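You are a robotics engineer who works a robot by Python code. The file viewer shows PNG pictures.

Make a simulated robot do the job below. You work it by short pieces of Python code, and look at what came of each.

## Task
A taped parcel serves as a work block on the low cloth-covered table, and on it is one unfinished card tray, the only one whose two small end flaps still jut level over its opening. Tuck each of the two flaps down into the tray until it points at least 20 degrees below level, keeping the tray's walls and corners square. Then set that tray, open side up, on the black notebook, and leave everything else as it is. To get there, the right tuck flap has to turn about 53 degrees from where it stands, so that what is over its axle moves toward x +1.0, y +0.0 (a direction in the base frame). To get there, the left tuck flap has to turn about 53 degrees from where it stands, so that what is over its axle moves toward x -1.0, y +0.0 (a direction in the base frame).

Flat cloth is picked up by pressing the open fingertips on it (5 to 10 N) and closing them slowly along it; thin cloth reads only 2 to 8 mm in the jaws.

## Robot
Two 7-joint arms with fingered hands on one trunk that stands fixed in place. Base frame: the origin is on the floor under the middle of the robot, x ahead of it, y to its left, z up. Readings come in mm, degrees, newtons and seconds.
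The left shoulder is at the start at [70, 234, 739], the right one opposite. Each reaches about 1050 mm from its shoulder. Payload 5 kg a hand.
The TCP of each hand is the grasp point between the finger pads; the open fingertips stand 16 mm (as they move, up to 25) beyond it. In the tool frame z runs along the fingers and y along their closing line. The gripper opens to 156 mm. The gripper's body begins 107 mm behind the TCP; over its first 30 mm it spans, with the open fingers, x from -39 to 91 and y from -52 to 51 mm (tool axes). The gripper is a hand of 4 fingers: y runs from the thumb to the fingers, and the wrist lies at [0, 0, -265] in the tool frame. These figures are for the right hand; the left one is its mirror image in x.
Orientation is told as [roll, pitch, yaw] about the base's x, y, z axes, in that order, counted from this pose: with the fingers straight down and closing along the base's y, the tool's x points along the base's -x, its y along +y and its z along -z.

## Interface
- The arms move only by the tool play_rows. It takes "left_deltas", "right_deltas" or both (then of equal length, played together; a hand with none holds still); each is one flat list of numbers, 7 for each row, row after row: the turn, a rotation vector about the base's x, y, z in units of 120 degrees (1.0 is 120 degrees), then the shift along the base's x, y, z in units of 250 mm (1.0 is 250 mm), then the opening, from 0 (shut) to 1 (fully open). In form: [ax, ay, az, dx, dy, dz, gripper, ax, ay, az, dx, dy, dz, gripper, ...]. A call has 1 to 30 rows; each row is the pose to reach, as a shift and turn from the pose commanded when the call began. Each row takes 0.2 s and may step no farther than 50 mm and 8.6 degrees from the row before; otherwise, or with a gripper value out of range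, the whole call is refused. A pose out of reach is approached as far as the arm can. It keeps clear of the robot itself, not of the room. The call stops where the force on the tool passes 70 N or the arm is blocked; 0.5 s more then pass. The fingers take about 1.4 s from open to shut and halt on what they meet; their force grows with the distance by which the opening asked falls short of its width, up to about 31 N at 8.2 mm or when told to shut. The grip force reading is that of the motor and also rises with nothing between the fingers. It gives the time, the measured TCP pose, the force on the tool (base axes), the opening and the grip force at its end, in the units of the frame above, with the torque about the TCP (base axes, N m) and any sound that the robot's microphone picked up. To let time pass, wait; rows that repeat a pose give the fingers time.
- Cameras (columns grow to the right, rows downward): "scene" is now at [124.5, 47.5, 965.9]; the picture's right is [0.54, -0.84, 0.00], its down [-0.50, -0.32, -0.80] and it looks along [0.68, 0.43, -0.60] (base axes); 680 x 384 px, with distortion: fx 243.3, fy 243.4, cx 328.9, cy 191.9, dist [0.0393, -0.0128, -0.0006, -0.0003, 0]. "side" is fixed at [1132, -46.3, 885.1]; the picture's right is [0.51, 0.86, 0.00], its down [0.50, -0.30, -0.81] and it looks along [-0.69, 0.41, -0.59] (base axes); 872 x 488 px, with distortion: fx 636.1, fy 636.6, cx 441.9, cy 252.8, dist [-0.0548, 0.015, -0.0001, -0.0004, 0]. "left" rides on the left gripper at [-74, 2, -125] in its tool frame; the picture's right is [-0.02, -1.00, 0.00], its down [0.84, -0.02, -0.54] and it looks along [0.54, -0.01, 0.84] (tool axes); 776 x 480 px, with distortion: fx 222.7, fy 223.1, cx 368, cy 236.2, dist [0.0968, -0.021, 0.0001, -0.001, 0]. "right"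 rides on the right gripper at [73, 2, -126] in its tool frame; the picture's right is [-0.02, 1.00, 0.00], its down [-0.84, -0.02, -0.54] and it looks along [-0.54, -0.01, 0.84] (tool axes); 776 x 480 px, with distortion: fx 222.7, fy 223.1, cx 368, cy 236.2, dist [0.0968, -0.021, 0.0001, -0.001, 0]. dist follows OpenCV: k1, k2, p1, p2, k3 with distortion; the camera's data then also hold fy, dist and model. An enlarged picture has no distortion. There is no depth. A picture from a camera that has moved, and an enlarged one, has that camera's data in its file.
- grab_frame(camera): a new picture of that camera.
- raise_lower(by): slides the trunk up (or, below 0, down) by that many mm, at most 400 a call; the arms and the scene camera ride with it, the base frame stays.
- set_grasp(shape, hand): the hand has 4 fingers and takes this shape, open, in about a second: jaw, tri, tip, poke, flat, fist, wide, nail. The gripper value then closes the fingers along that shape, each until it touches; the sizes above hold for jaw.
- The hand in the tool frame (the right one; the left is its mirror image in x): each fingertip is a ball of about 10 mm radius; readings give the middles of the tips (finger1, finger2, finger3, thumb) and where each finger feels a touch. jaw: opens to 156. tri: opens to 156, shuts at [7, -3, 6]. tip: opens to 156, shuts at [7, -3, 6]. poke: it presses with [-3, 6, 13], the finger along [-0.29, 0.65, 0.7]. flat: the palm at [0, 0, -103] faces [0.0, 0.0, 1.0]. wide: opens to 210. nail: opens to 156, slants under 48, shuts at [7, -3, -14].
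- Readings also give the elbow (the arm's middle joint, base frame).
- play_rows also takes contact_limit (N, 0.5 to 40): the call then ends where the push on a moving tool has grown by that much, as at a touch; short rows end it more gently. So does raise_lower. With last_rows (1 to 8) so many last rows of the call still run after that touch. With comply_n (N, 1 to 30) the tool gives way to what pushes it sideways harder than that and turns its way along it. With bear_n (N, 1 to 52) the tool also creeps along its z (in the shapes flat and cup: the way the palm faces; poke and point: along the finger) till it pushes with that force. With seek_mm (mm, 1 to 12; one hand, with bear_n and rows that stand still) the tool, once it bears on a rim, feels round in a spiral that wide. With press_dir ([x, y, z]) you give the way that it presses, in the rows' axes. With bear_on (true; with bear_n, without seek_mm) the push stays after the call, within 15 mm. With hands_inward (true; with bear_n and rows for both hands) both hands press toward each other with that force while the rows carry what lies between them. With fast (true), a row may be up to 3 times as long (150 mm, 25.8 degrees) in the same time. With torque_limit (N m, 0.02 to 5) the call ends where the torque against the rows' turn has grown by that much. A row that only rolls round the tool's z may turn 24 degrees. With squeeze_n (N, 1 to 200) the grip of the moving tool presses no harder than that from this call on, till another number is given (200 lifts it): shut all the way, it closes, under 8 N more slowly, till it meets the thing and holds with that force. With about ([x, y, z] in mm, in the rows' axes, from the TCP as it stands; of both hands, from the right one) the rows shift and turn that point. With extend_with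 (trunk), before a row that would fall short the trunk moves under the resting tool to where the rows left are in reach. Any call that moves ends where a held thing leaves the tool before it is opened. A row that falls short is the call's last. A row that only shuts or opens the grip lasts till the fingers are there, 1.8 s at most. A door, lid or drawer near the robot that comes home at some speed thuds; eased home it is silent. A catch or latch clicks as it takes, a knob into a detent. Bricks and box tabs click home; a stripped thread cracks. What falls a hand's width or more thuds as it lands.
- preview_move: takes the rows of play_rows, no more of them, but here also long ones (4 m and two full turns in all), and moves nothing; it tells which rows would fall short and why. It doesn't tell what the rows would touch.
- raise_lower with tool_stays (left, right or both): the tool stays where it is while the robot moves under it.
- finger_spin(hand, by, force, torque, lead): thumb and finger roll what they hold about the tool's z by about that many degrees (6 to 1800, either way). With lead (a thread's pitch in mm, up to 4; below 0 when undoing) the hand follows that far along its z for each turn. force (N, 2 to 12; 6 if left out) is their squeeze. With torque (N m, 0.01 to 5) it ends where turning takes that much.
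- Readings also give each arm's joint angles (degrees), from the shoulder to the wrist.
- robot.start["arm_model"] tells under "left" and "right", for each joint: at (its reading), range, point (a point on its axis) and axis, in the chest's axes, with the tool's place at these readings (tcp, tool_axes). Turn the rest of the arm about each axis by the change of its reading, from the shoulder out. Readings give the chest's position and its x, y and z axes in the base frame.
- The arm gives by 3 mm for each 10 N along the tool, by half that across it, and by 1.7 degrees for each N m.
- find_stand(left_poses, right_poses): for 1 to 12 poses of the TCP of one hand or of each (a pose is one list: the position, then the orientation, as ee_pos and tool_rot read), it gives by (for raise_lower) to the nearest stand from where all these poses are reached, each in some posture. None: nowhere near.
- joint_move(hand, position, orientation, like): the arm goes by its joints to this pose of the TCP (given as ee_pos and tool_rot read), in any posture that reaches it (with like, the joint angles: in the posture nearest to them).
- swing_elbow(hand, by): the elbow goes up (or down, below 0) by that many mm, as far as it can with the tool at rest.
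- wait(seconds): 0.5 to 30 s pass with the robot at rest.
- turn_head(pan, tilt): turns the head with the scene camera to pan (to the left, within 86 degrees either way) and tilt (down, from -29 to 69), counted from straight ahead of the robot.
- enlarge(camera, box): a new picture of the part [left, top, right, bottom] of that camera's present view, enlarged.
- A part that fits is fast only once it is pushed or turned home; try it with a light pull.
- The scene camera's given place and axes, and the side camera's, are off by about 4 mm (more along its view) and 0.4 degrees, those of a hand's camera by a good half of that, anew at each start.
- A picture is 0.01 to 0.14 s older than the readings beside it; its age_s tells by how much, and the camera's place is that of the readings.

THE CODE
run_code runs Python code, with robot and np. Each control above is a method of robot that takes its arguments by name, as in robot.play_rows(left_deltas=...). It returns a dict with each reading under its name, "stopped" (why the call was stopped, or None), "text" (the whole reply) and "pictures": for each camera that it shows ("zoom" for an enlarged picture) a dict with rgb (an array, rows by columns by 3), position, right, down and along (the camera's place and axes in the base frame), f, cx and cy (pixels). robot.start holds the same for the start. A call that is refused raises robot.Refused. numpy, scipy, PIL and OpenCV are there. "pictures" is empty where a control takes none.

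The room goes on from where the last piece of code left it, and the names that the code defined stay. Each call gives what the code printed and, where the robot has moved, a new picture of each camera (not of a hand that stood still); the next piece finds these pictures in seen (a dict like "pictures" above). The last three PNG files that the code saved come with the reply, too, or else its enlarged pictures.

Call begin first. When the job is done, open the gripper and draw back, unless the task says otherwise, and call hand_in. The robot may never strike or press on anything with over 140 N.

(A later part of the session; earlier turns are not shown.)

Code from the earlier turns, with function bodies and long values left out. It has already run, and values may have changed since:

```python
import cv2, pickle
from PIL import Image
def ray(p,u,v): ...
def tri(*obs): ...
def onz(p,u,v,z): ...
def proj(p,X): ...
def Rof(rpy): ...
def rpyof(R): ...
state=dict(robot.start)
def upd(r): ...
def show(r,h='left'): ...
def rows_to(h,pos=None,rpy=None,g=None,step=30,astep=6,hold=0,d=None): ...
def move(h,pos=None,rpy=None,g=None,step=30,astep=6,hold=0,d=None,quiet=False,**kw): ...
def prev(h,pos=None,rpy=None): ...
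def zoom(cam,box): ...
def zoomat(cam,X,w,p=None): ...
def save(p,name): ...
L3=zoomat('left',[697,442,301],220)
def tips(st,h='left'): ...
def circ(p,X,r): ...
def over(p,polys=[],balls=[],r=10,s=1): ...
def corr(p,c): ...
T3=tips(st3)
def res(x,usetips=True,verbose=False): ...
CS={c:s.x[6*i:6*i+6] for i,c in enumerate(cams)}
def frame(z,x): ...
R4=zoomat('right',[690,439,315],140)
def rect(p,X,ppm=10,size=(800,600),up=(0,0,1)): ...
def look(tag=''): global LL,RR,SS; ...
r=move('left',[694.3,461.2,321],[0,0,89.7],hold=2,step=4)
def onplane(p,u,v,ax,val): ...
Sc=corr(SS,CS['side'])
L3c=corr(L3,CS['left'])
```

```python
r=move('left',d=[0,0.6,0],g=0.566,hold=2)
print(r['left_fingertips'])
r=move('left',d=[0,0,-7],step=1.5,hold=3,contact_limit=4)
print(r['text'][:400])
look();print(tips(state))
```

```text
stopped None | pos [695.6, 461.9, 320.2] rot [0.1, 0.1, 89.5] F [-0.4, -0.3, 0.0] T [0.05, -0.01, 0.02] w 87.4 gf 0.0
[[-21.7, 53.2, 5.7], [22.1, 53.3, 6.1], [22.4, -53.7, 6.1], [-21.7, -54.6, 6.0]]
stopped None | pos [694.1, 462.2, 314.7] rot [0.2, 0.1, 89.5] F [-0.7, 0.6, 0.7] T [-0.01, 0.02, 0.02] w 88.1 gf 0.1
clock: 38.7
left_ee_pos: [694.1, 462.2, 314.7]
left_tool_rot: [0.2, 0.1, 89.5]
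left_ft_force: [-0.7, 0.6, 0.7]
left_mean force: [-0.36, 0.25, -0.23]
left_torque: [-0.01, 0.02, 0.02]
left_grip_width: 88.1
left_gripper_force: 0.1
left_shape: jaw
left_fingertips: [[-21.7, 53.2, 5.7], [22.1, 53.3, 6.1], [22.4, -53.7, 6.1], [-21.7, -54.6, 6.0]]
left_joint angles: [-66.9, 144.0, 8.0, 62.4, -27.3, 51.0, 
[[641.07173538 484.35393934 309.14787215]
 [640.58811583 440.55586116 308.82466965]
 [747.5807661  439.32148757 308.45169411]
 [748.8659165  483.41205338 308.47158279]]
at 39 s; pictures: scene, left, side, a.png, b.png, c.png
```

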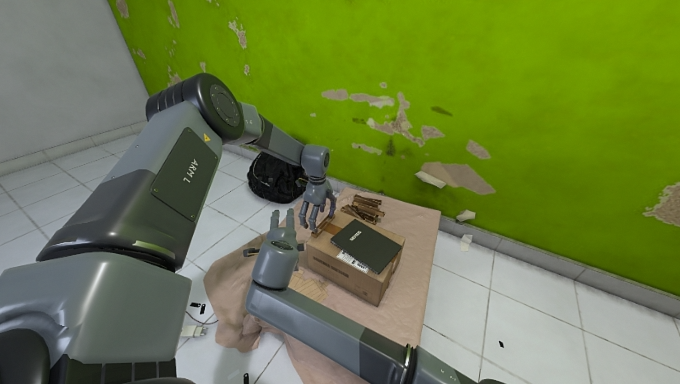

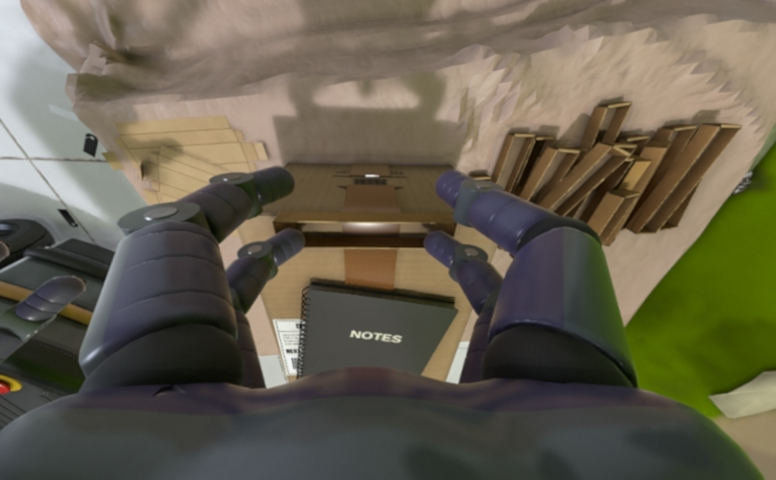

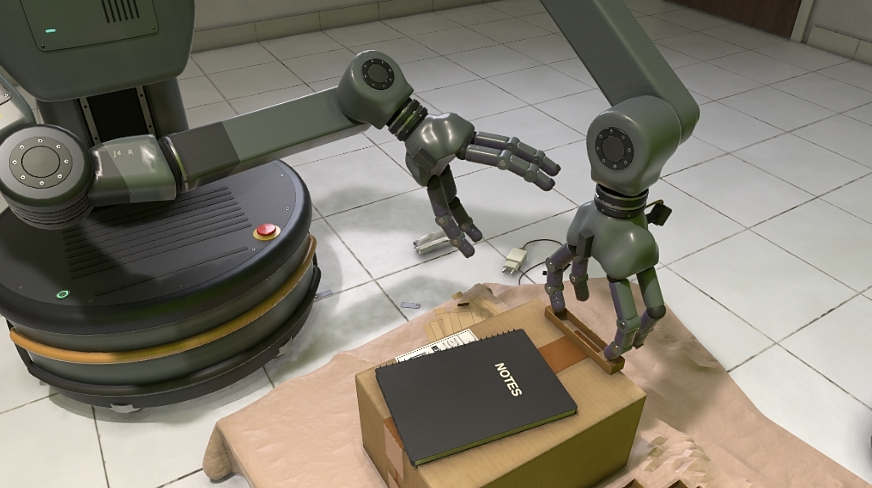

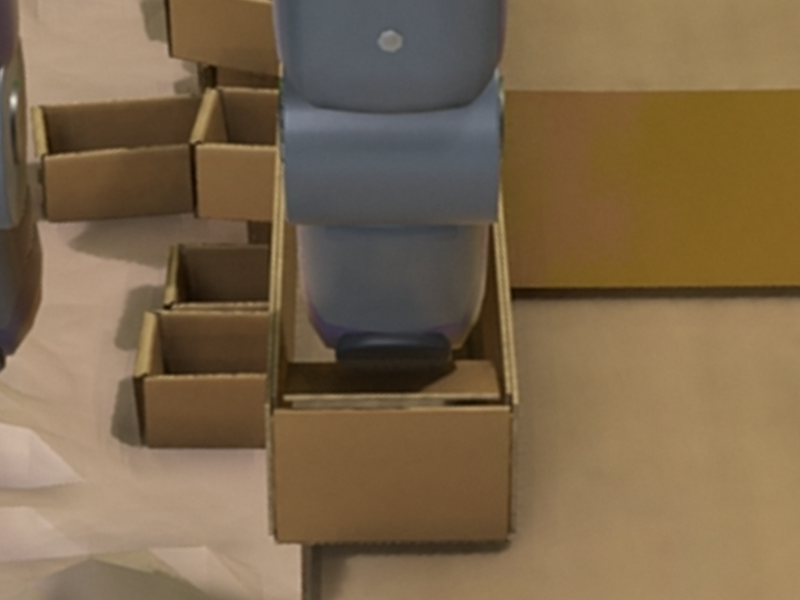

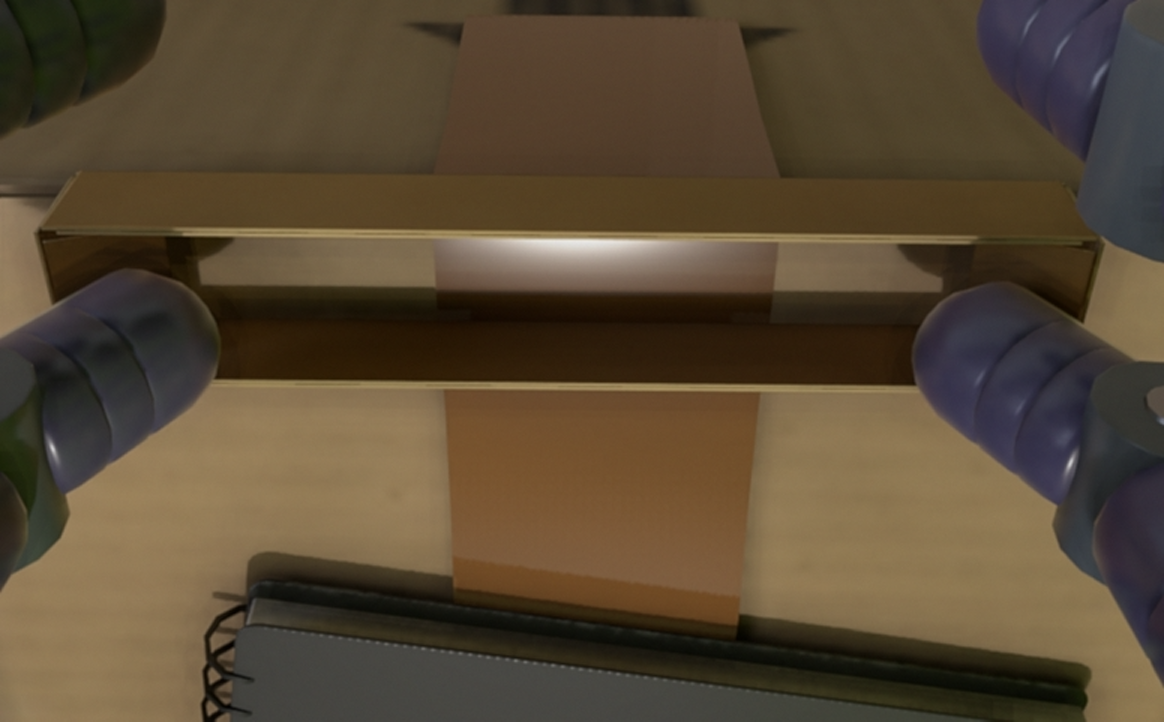

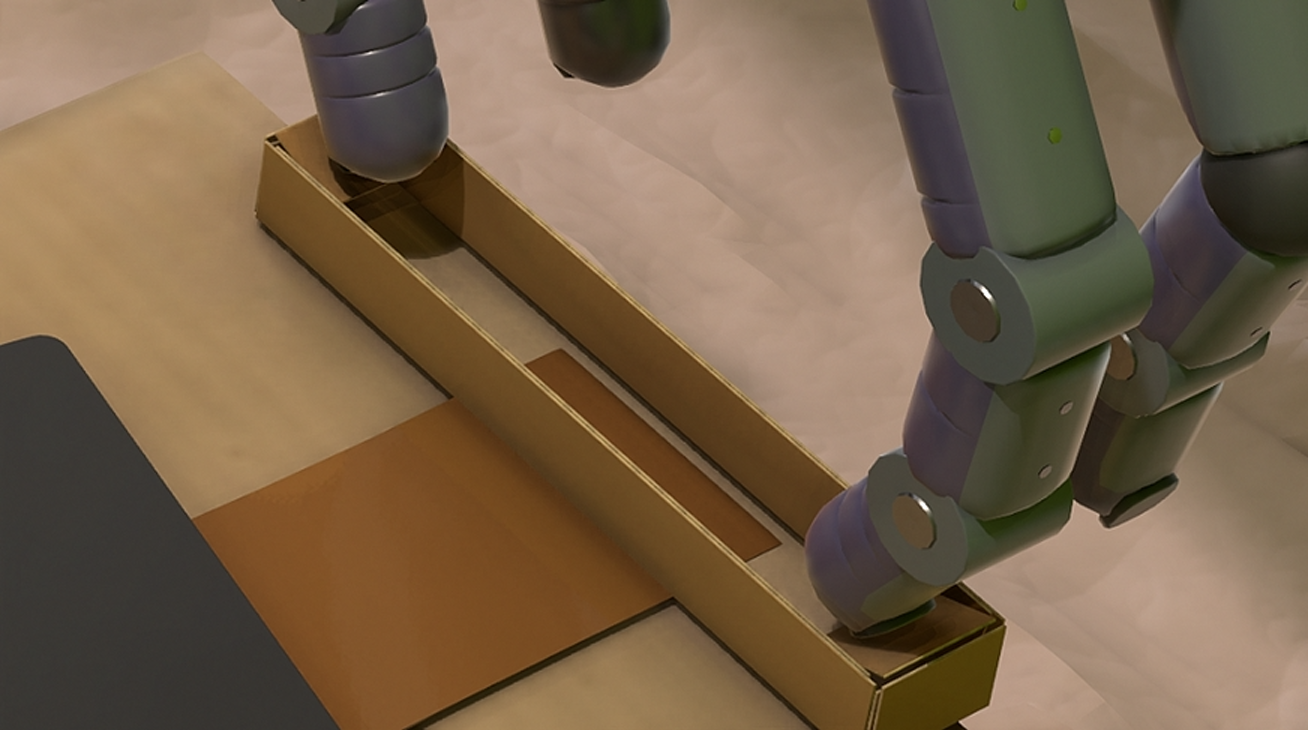

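```python
print(state['left_joint angles'],state['chest position'])
prev('left',np.array(state['left_ee_pos'])+[0,0,-12])
r=move('left',d=[0,0,-5],step=1,hold=3,contact_limit=4)
print(r.get('left_mean force'),r['left_joint angles'],r['chest position'],[k for k in r.keys() if 'touch' in k or 'sound' in k])
look();print(tips(state))
```

```text
[-66.9, 144.0, 8.0, 62.4, -27.3, 51.0, -13.4] [-0.4, 0.9, 740.0]
every row is in reach
left fingertips at the last pose, as now bent (base frame): [[642.0, 484.0, 296.0], [642.0, 440.0, 297.0], [749.0, 439.0, 297.0], [749.0, 483.0, 296.0]]
stopped None | pos [695.8, 462.8, 310.1] rot [0.2, 0.1, 89.5] F [-0.3, -0.2, -0.7] T [0.0, -0.03, -0.02] w 88.1 gf 0.1
[0.32, 0.04, 0.15] [-66.5, 145.9, 4.7, 63.0, -23.0, 49.8, -15.3] [0.5, 0.2, 739.3] []
[[642.77173538 484.95393934 304.54787215]
 [642.28811583 441.15586116 304.22466965]
 [749.2807661  439.92148757 303.85169411]
 [750.5659165  484.01205338 303.87158279]]
at 41 s; pictures: scene, left, side, a.png, b.png, c.png
```

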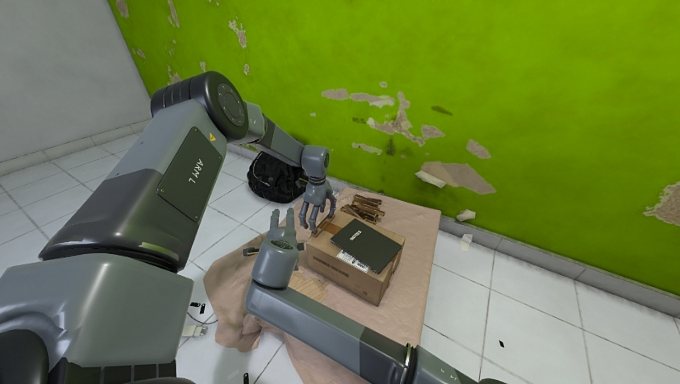

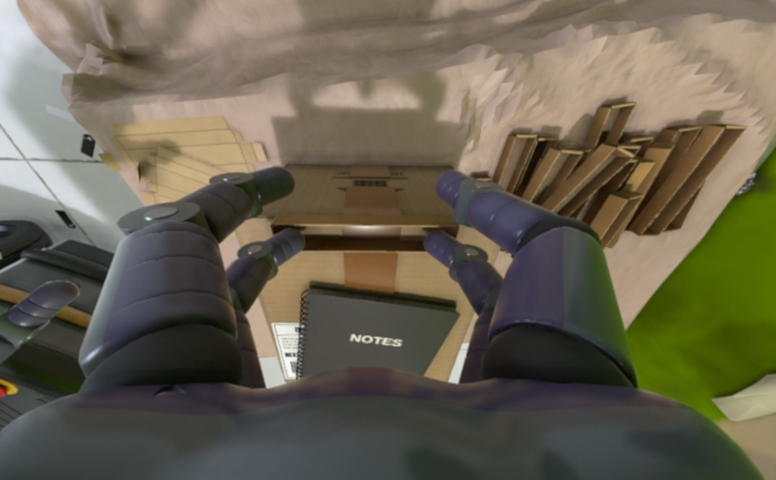

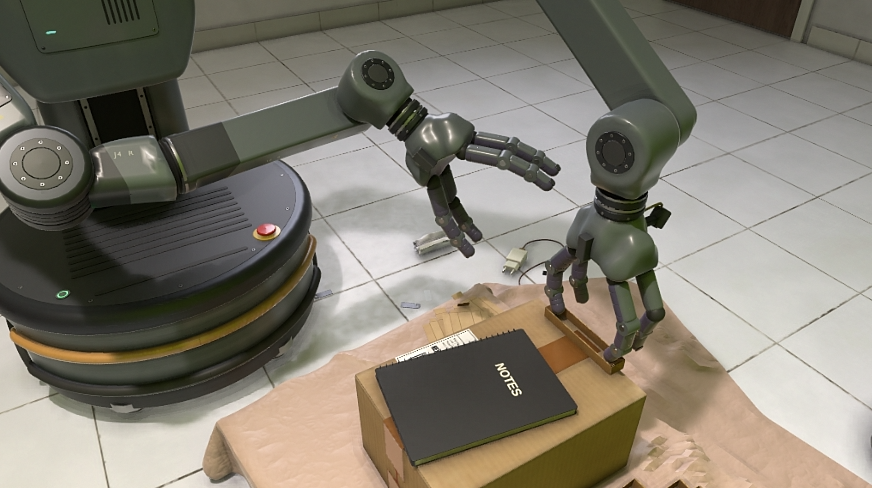

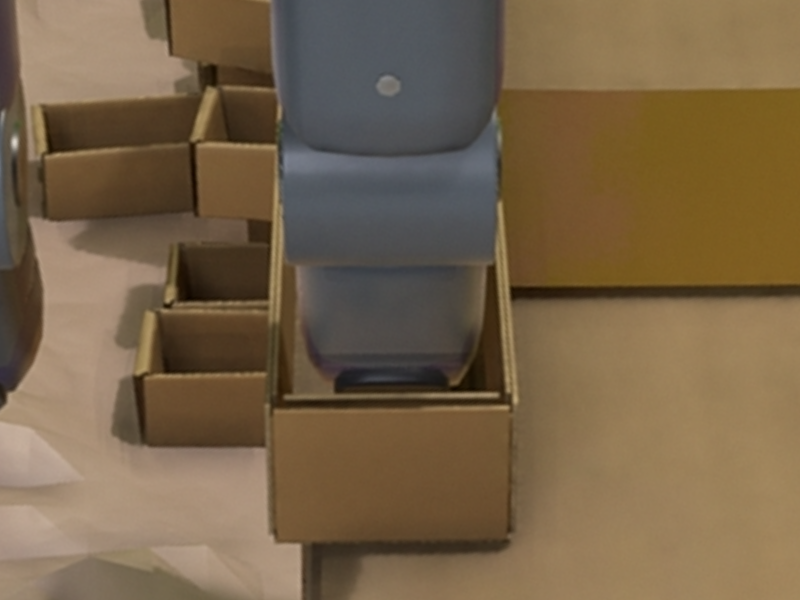

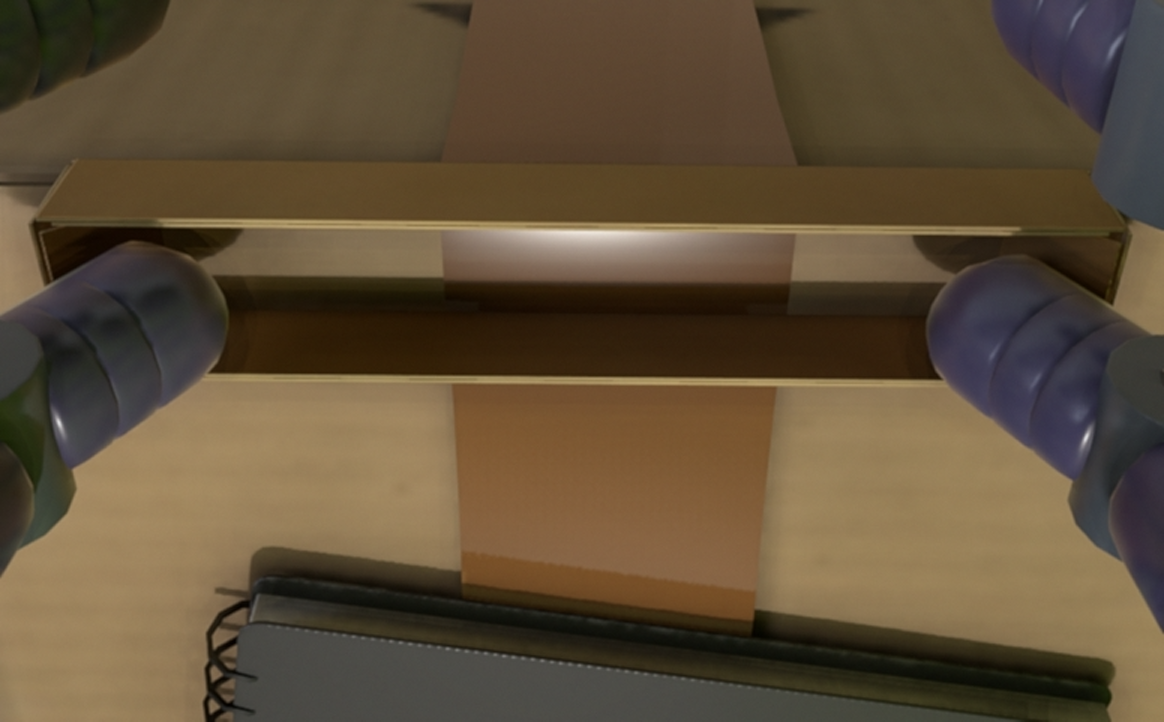

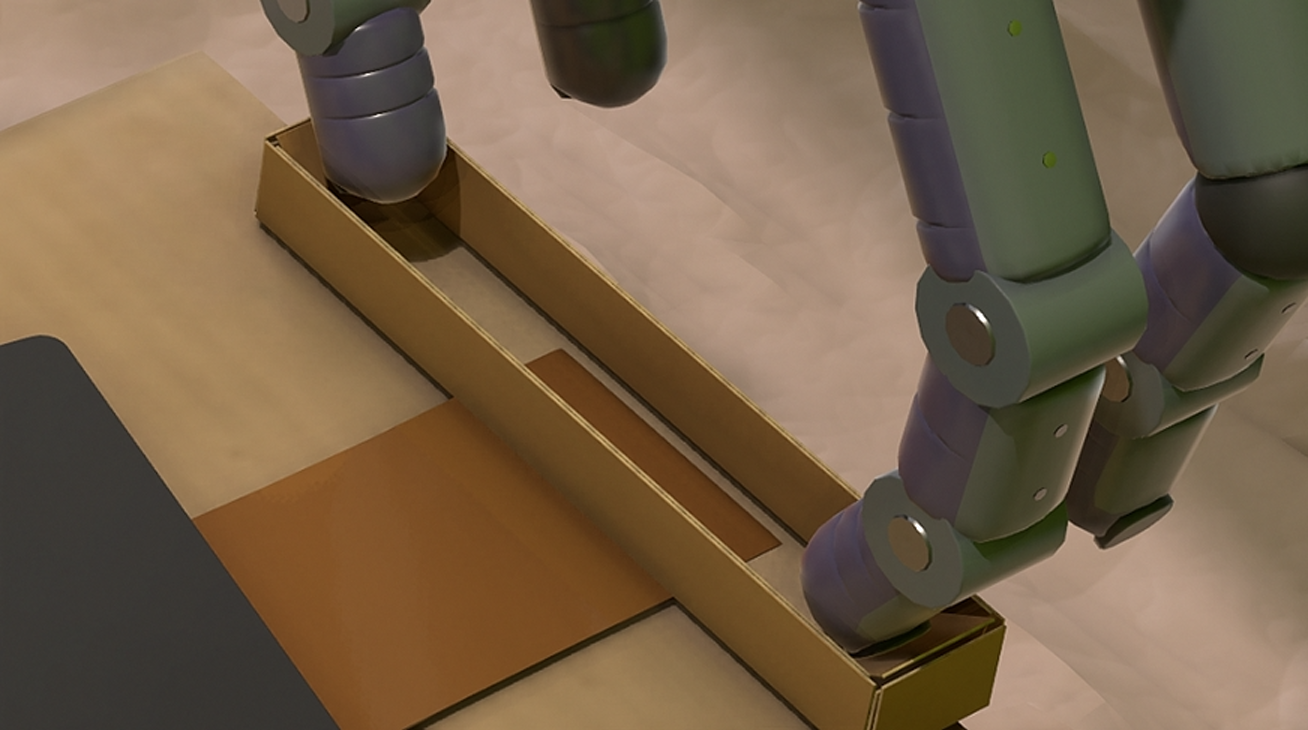

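```python
r=move('left',d=[0,-0.2,-4.5],step=0.75,hold=3,contact_limit=3)
print(r.get('left_mean force'),r['left_joint angles'],r['chest position'],[k for k in r.keys() if 'touch' in k or 'sound' in k])
look();print(tips(state))
```

```text
stopped None | pos [694.3, 462.9, 304.7] rot [0.2, 0.1, 89.5] F [-0.4, 0.2, 0.9] T [-0.03, 0.0, -0.04] w 88.1 gf 0.0
[0.02, 0.13, 0.12] [-67.1, 146.4, 4.1, 62.9, -21.8, 49.1, -15.8] [0.6, -0.2, 740.7] []
[[641.27173538 485.05393934 299.14787215]
 [640.78811583 441.25586116 298.82466965]
 [747.7807661  440.02148757 298.45169411]
 [749.0659165  484.11205338 298.47158279]]
at 43 s; pictures: scene, left, side, a.png, b.png, c.png
```

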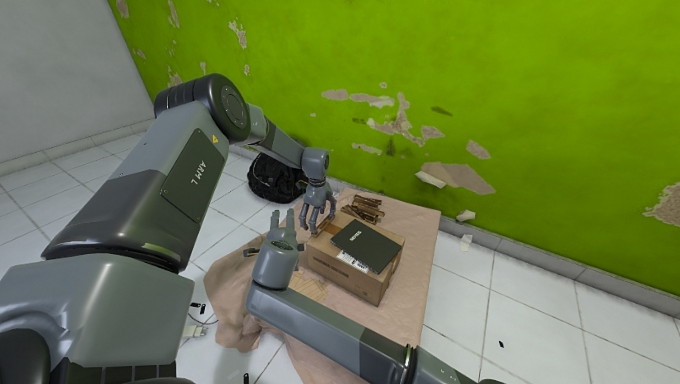

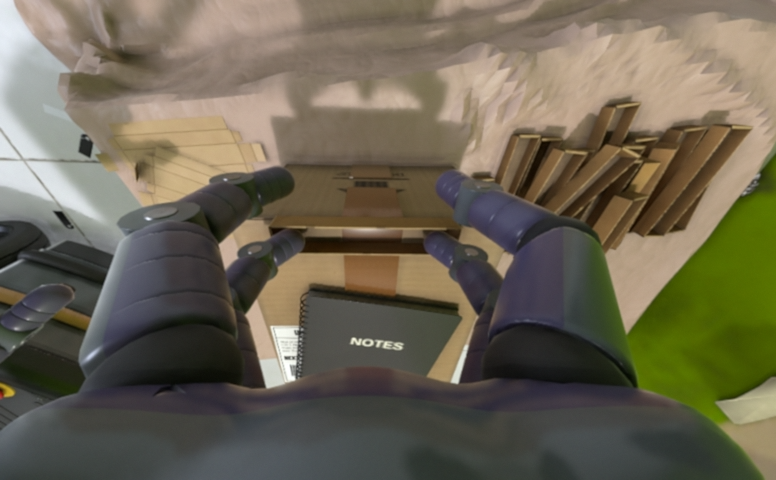

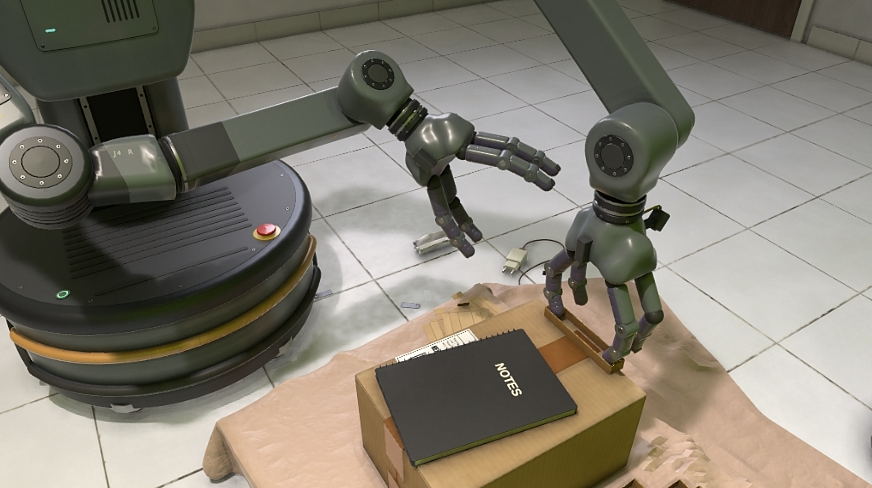

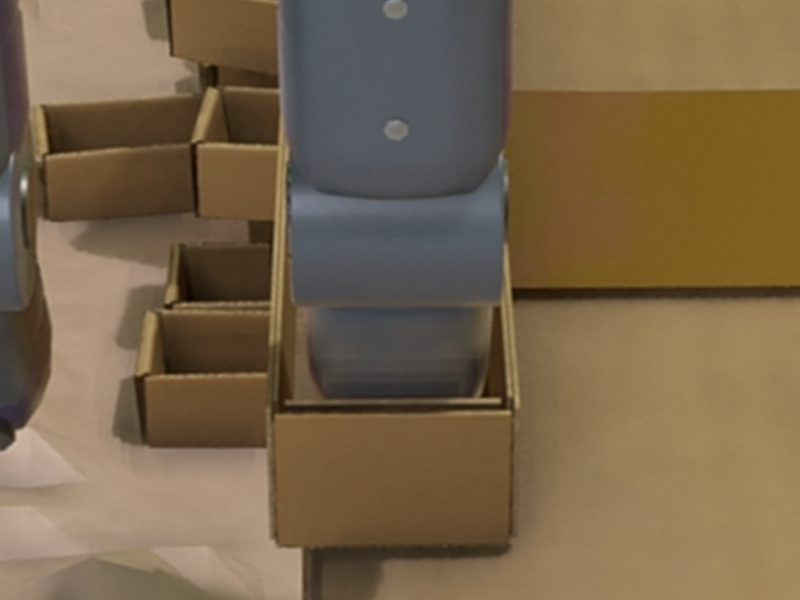

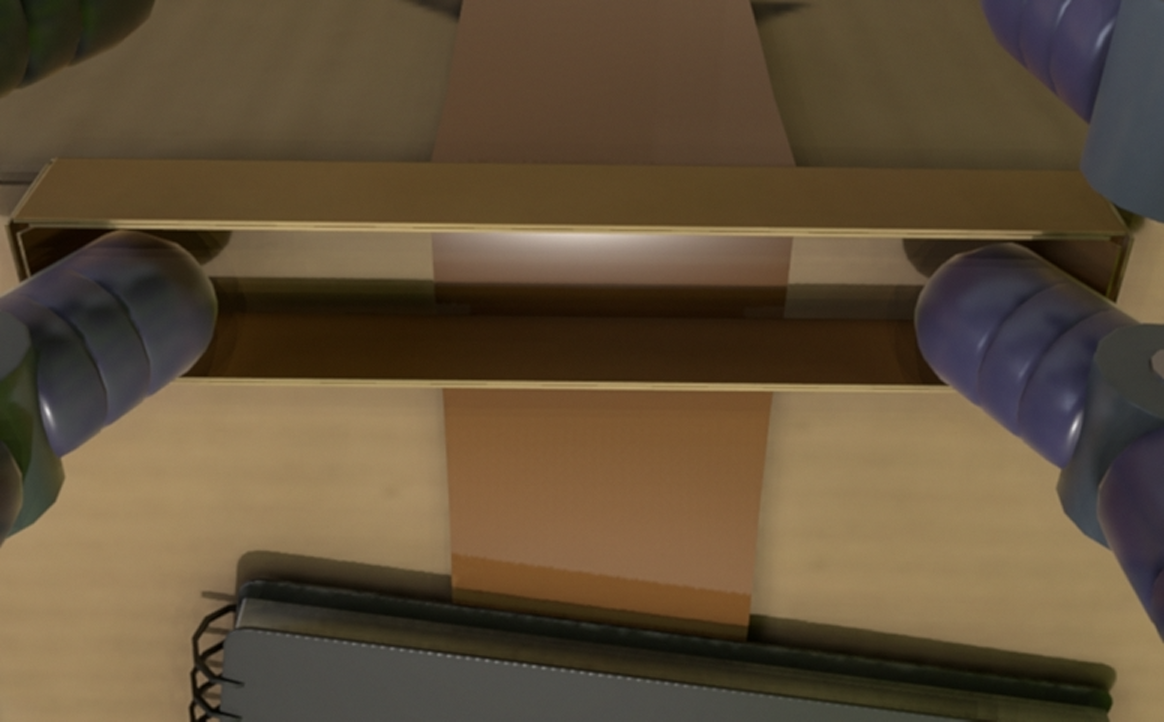

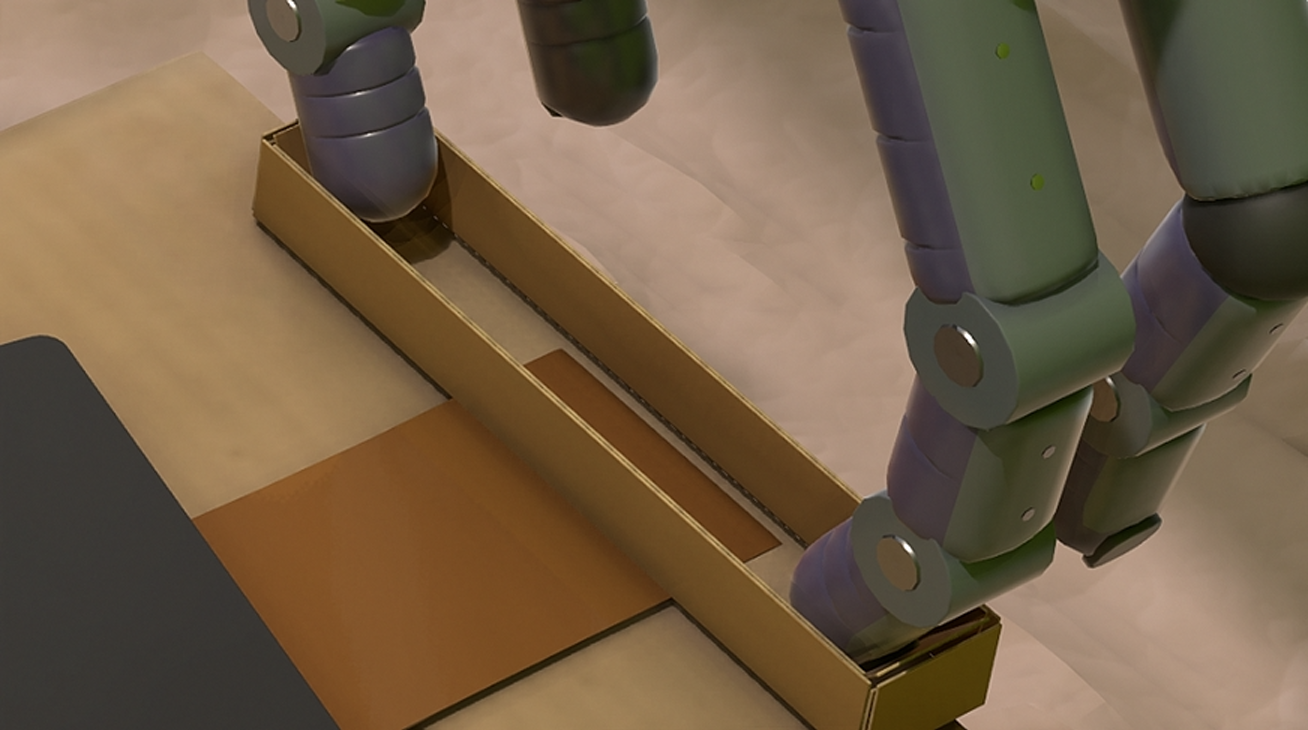

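```python
r=move('left',d=[1.6,0.2,-0.8],step=0.5,hold=6,contact_limit=2.5)
print(r.get('left_mean force'),r['left_joint angles'],r['chest position'],[k for k in r.keys() if 'touch' in k or 'sound' in k])
look();print(tips(state))
Sc=corr(SS,CS['side'])
save(rect(Sc,[748,438,303],ppm=14,size=(900,600)),'c.png')
```

```text
stopped None | pos [694.5, 463.0, 304.4] rot [-0.2, -0.1, 89.5] F [-0.2, 0.1, 0.3] T [-0.01, 0.01, -0.04] w 88.1 gf 0.1
[0.21, 0.21, 0.23] [-66.8, 146.4, 4.0, 63.5, -22.1, 48.4, -15.5] [0.6, -0.2, 740.7] []
[[641.51170092 485.17348794 298.55221466]
 [641.03088597 441.3767816  298.07542326]
 [748.02353624 440.14240801 298.44839879]
 [749.30798549 484.23263086 298.6285086 ]]
at 45 s; pictures: scene, side, a.png, b.png, c.png
```

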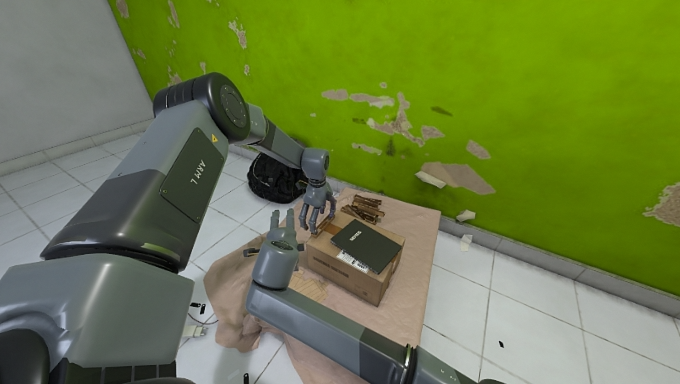

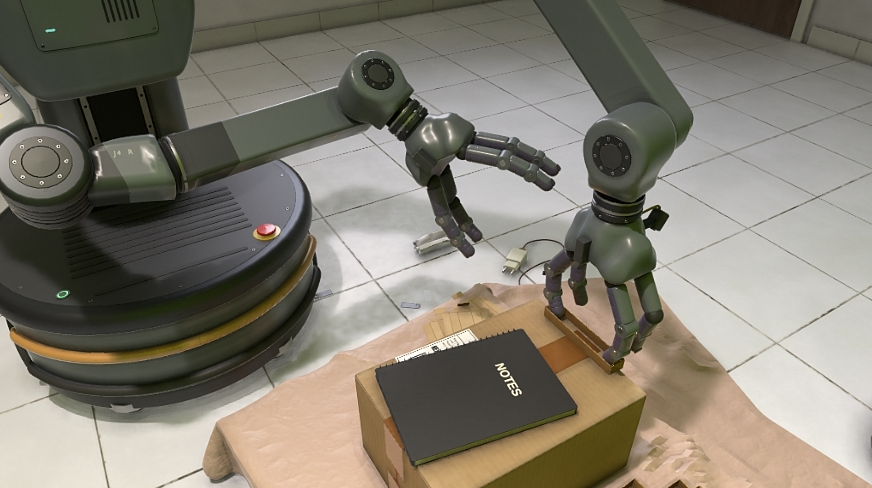

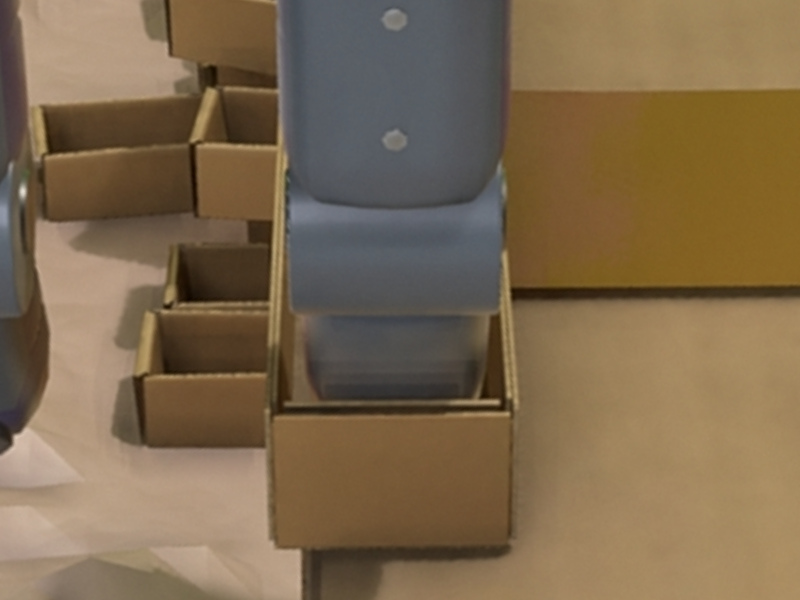

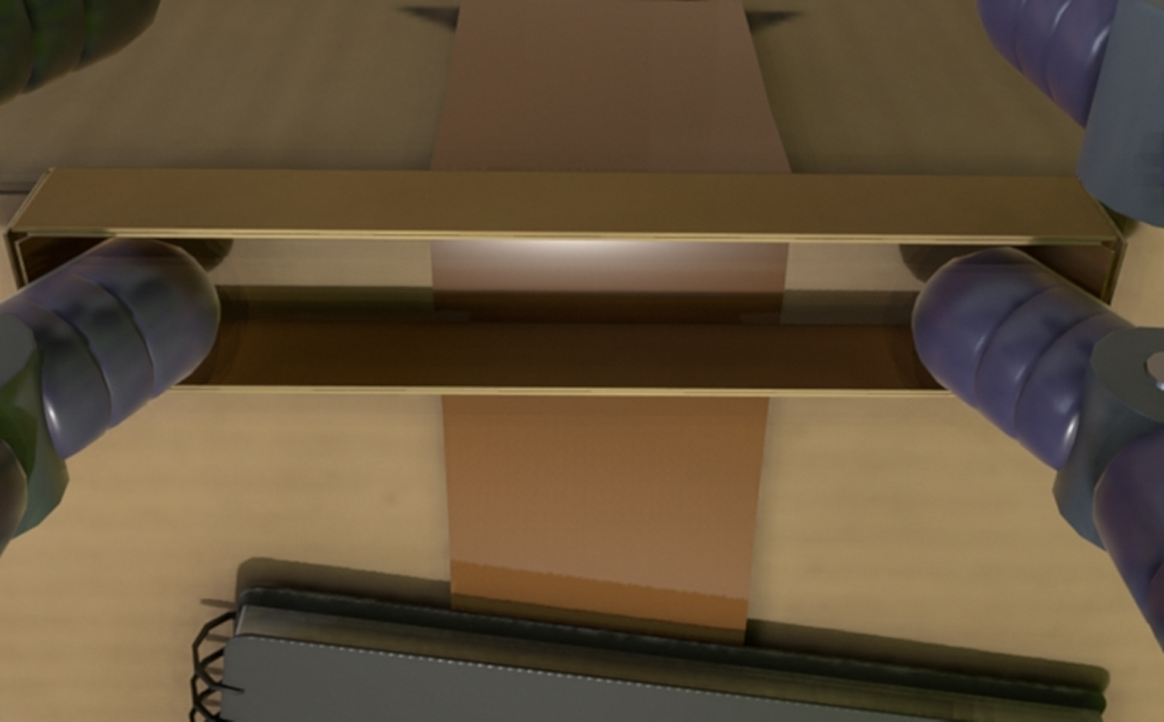

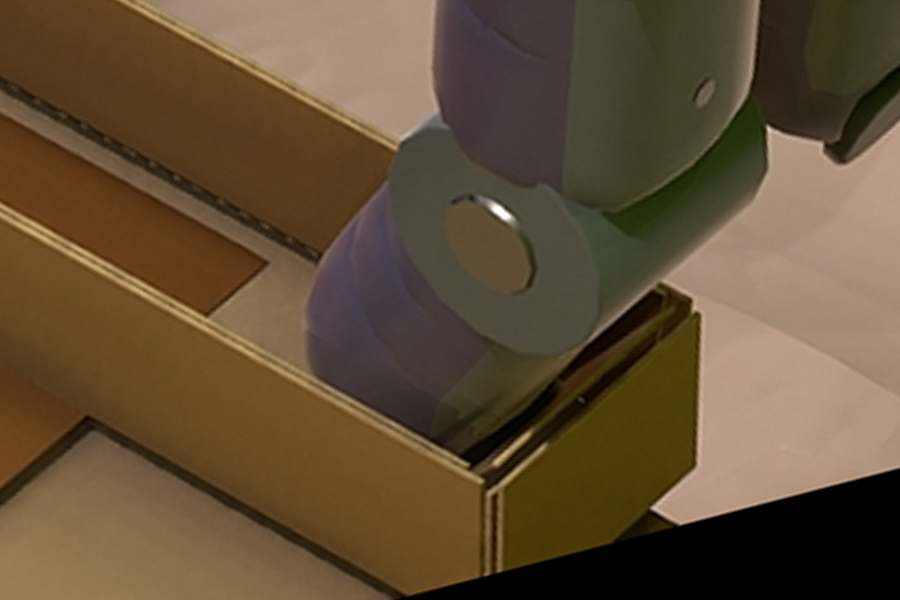

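```python
r=move('left',d=[0,0,2],g=0.43,step=1,hold=3)
r=move('left',d=[0,0,28],step=3,hold=2)
look();print(tips(state))
```

```text
stopped None | pos [695.0, 460.5, 306.5] rot [-0.2, -0.1, 89.5] F [-0.3, 0.1, -0.3] T [-0.01, -0.03, -0.01] w 64.0 gf 0.1
stopped None | pos [696.7, 460.5, 332.6] rot [0.1, 0.2, 89.5] F [1.1, -0.4, 0.1] T [0.06, 0.05, 0.02] w 66.0 gf 0.1
[[653.68338122 482.95437852 326.29830231]
 [653.69904499 438.95213386 326.25119437]
 [739.28815199 437.30535688 326.30493523]
 [740.28028719 482.29708712 325.84681101]]
at 49 s; pictures: scene, left, side, a.png, b.png, c.png
```

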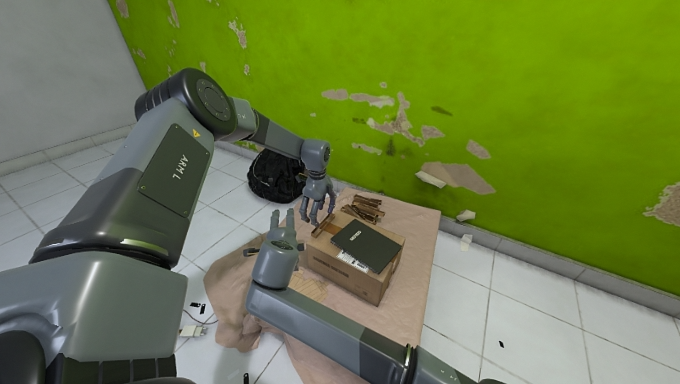

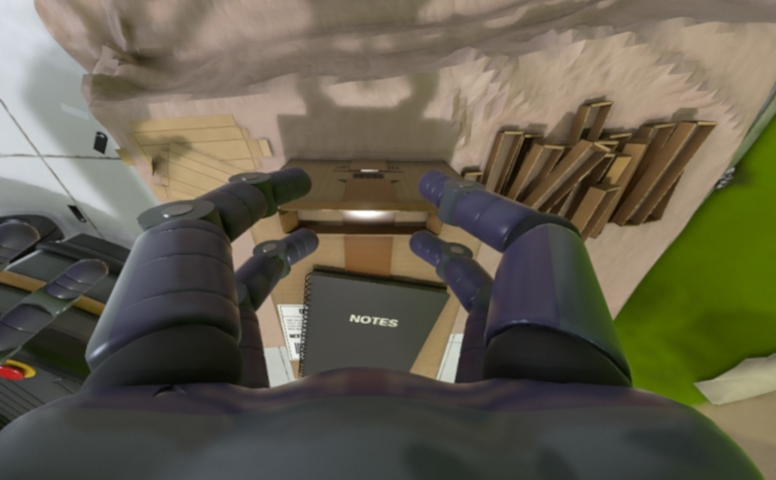

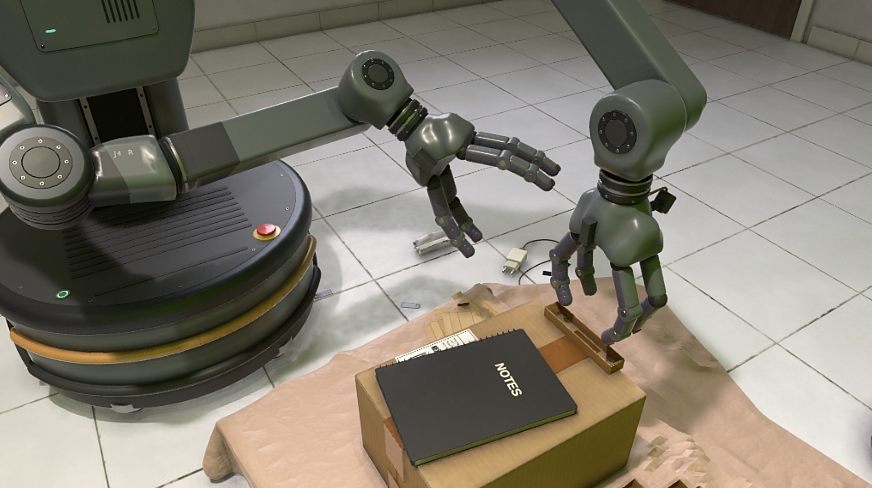

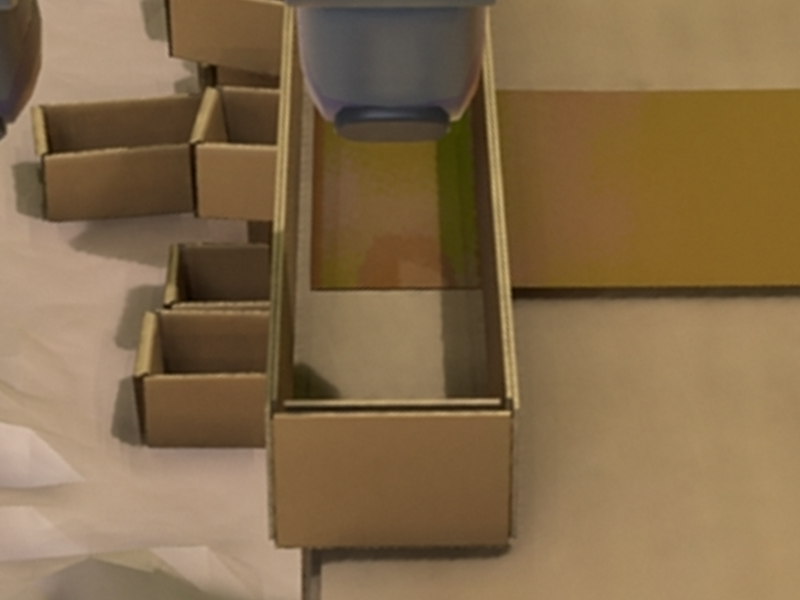

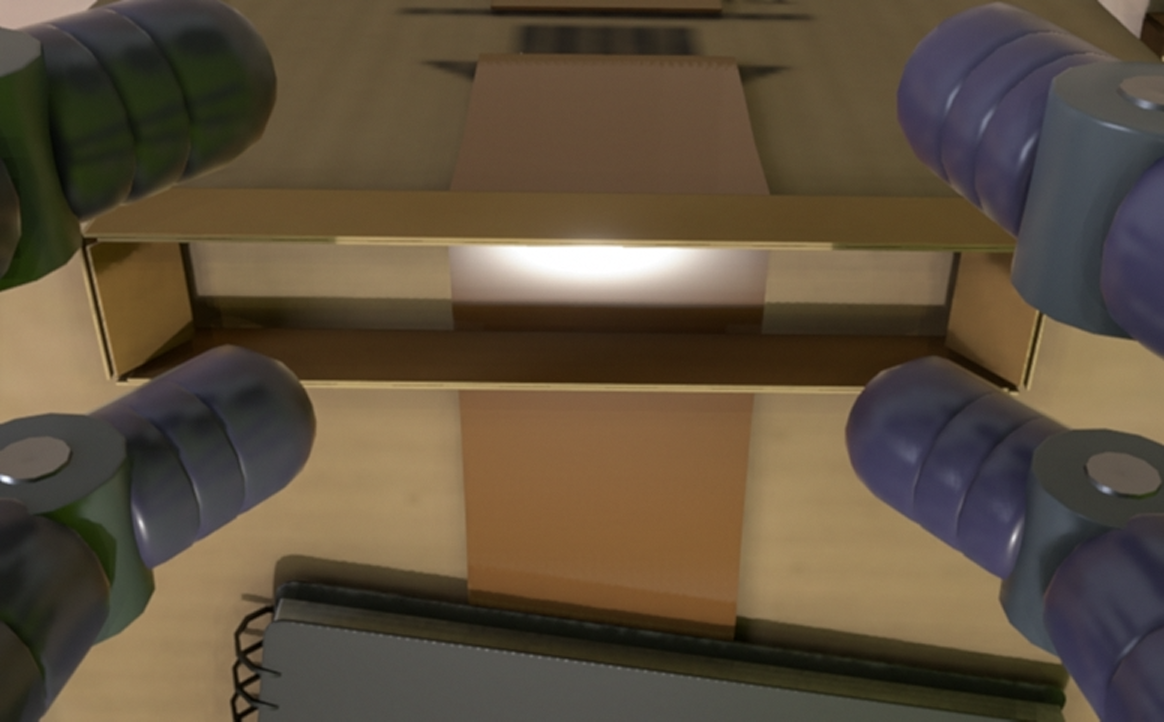

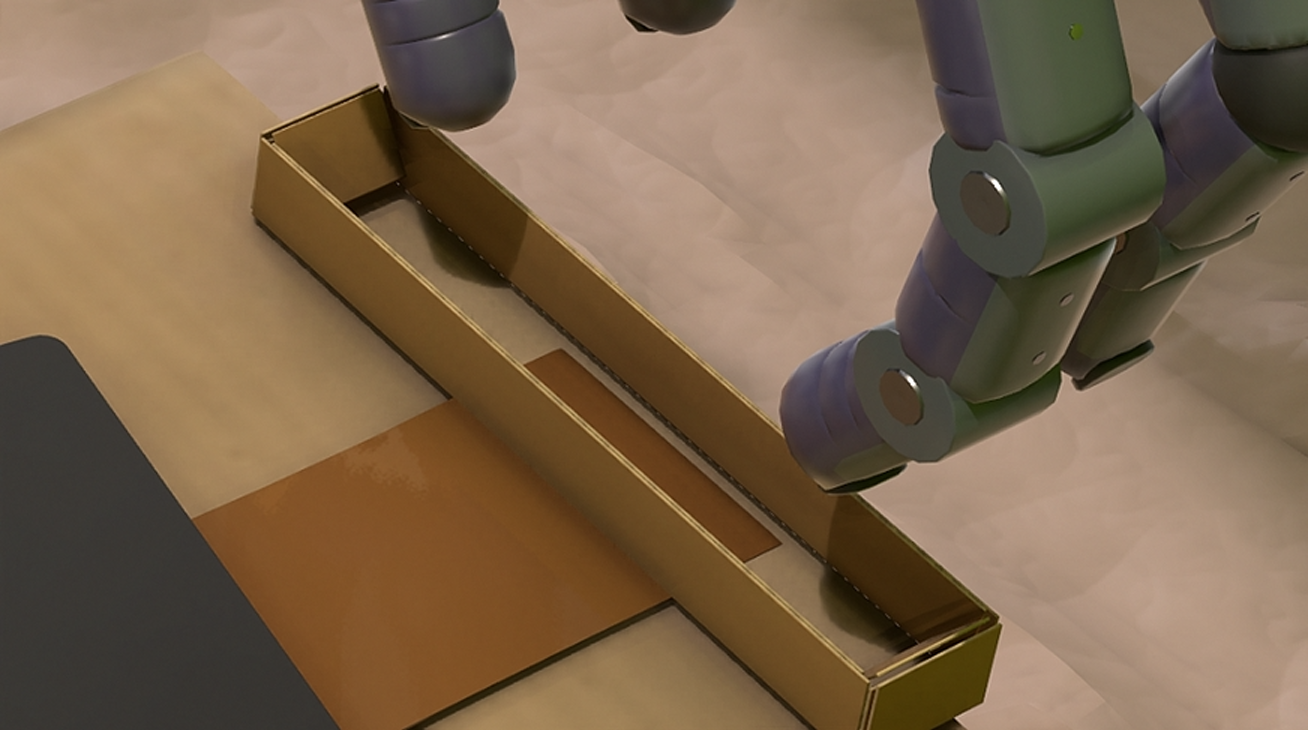

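```python
Lc=corr(LL,CS['left']);Sc=corr(SS,CS['side'])
for n,a,b,y in(('near',(115,377),(193,330),429.5),('far',(1019,388),(947,338),428.6)):
    A=onplane(Lc,a[0]/1.5,a[1]/1.5,1,y);B=onplane(Lc,b[0]/1.5,b[1]/1.5,1,y);print(n,A,B,np.degrees(np.arctan2(A[2]-B[2],abs(A[0]-B[0]))),np.linalg.norm(A-B))
A=onplane(Sc,379/1.5,90/1.5,1,449.6);B=onplane(Sc,404/1.5,176/1.5,1,449.6);print('near side',A,B,np.degrees(np.arctan2(A[2]-B[2],abs(A[0]-B[0]))))
r=move('left',[694,439,385],step=15)
r=move('left',[694,439,385],[0,0,-0.4],g=0.6,hold=1)
r=upd(robot.swing_elbow(hand='left',by=-80));show(r);print(r['left_joint angles'],r['left_elbow'])
L6=zoomat('left',[694,439,295],300)
save(rect(corr(L6,CS['left']),[694,439,295],ppm=6,size=(500,950),up=(1,0,0)),'a.png')
N1=zoomat('side',[715,280,295],300);save(N1,'b.png')
```

```text
near [627.8 429.5 300.4] [635.7 429.5 286.8] 59.84845201817755 15.728000508647007
far [760.3 428.6 300.8] [753.  428.6 286.5] 62.956165152626895 16.055528642807115
near side [628.2 449.6 300.5] [636.1 449.6 288.9] 55.743787070981014
stopped None | pos [694.0, 440.3, 386.7] rot [0.0, 0.2, 89.5] F [-0.3, 0.8, -0.2] T [-0.02, -0.04, -0.02] w 66.0 gf 0.0
stopped None | pos [694.9, 438.4, 384.9] rot [0.0, -0.2, -0.6] F [-0.3, -0.6, -0.3] T [-0.06, 0.02, -0.01] w 93.5 gf 0.0
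stopped None | pos [694.4, 438.5, 384.8] rot [0.0, -0.2, -0.4] F [0.4, 0.0, 0.5] T [0.0, 0.0, -0.01] w 93.5 gf 0.0
[-66.3, 130.9, 34.1, 65.4, -57.7, 64.6, -89.2] [303.1, 485.9, 813.5]
at 55 s; pictures: scene, left, side, a.png, b.png
```

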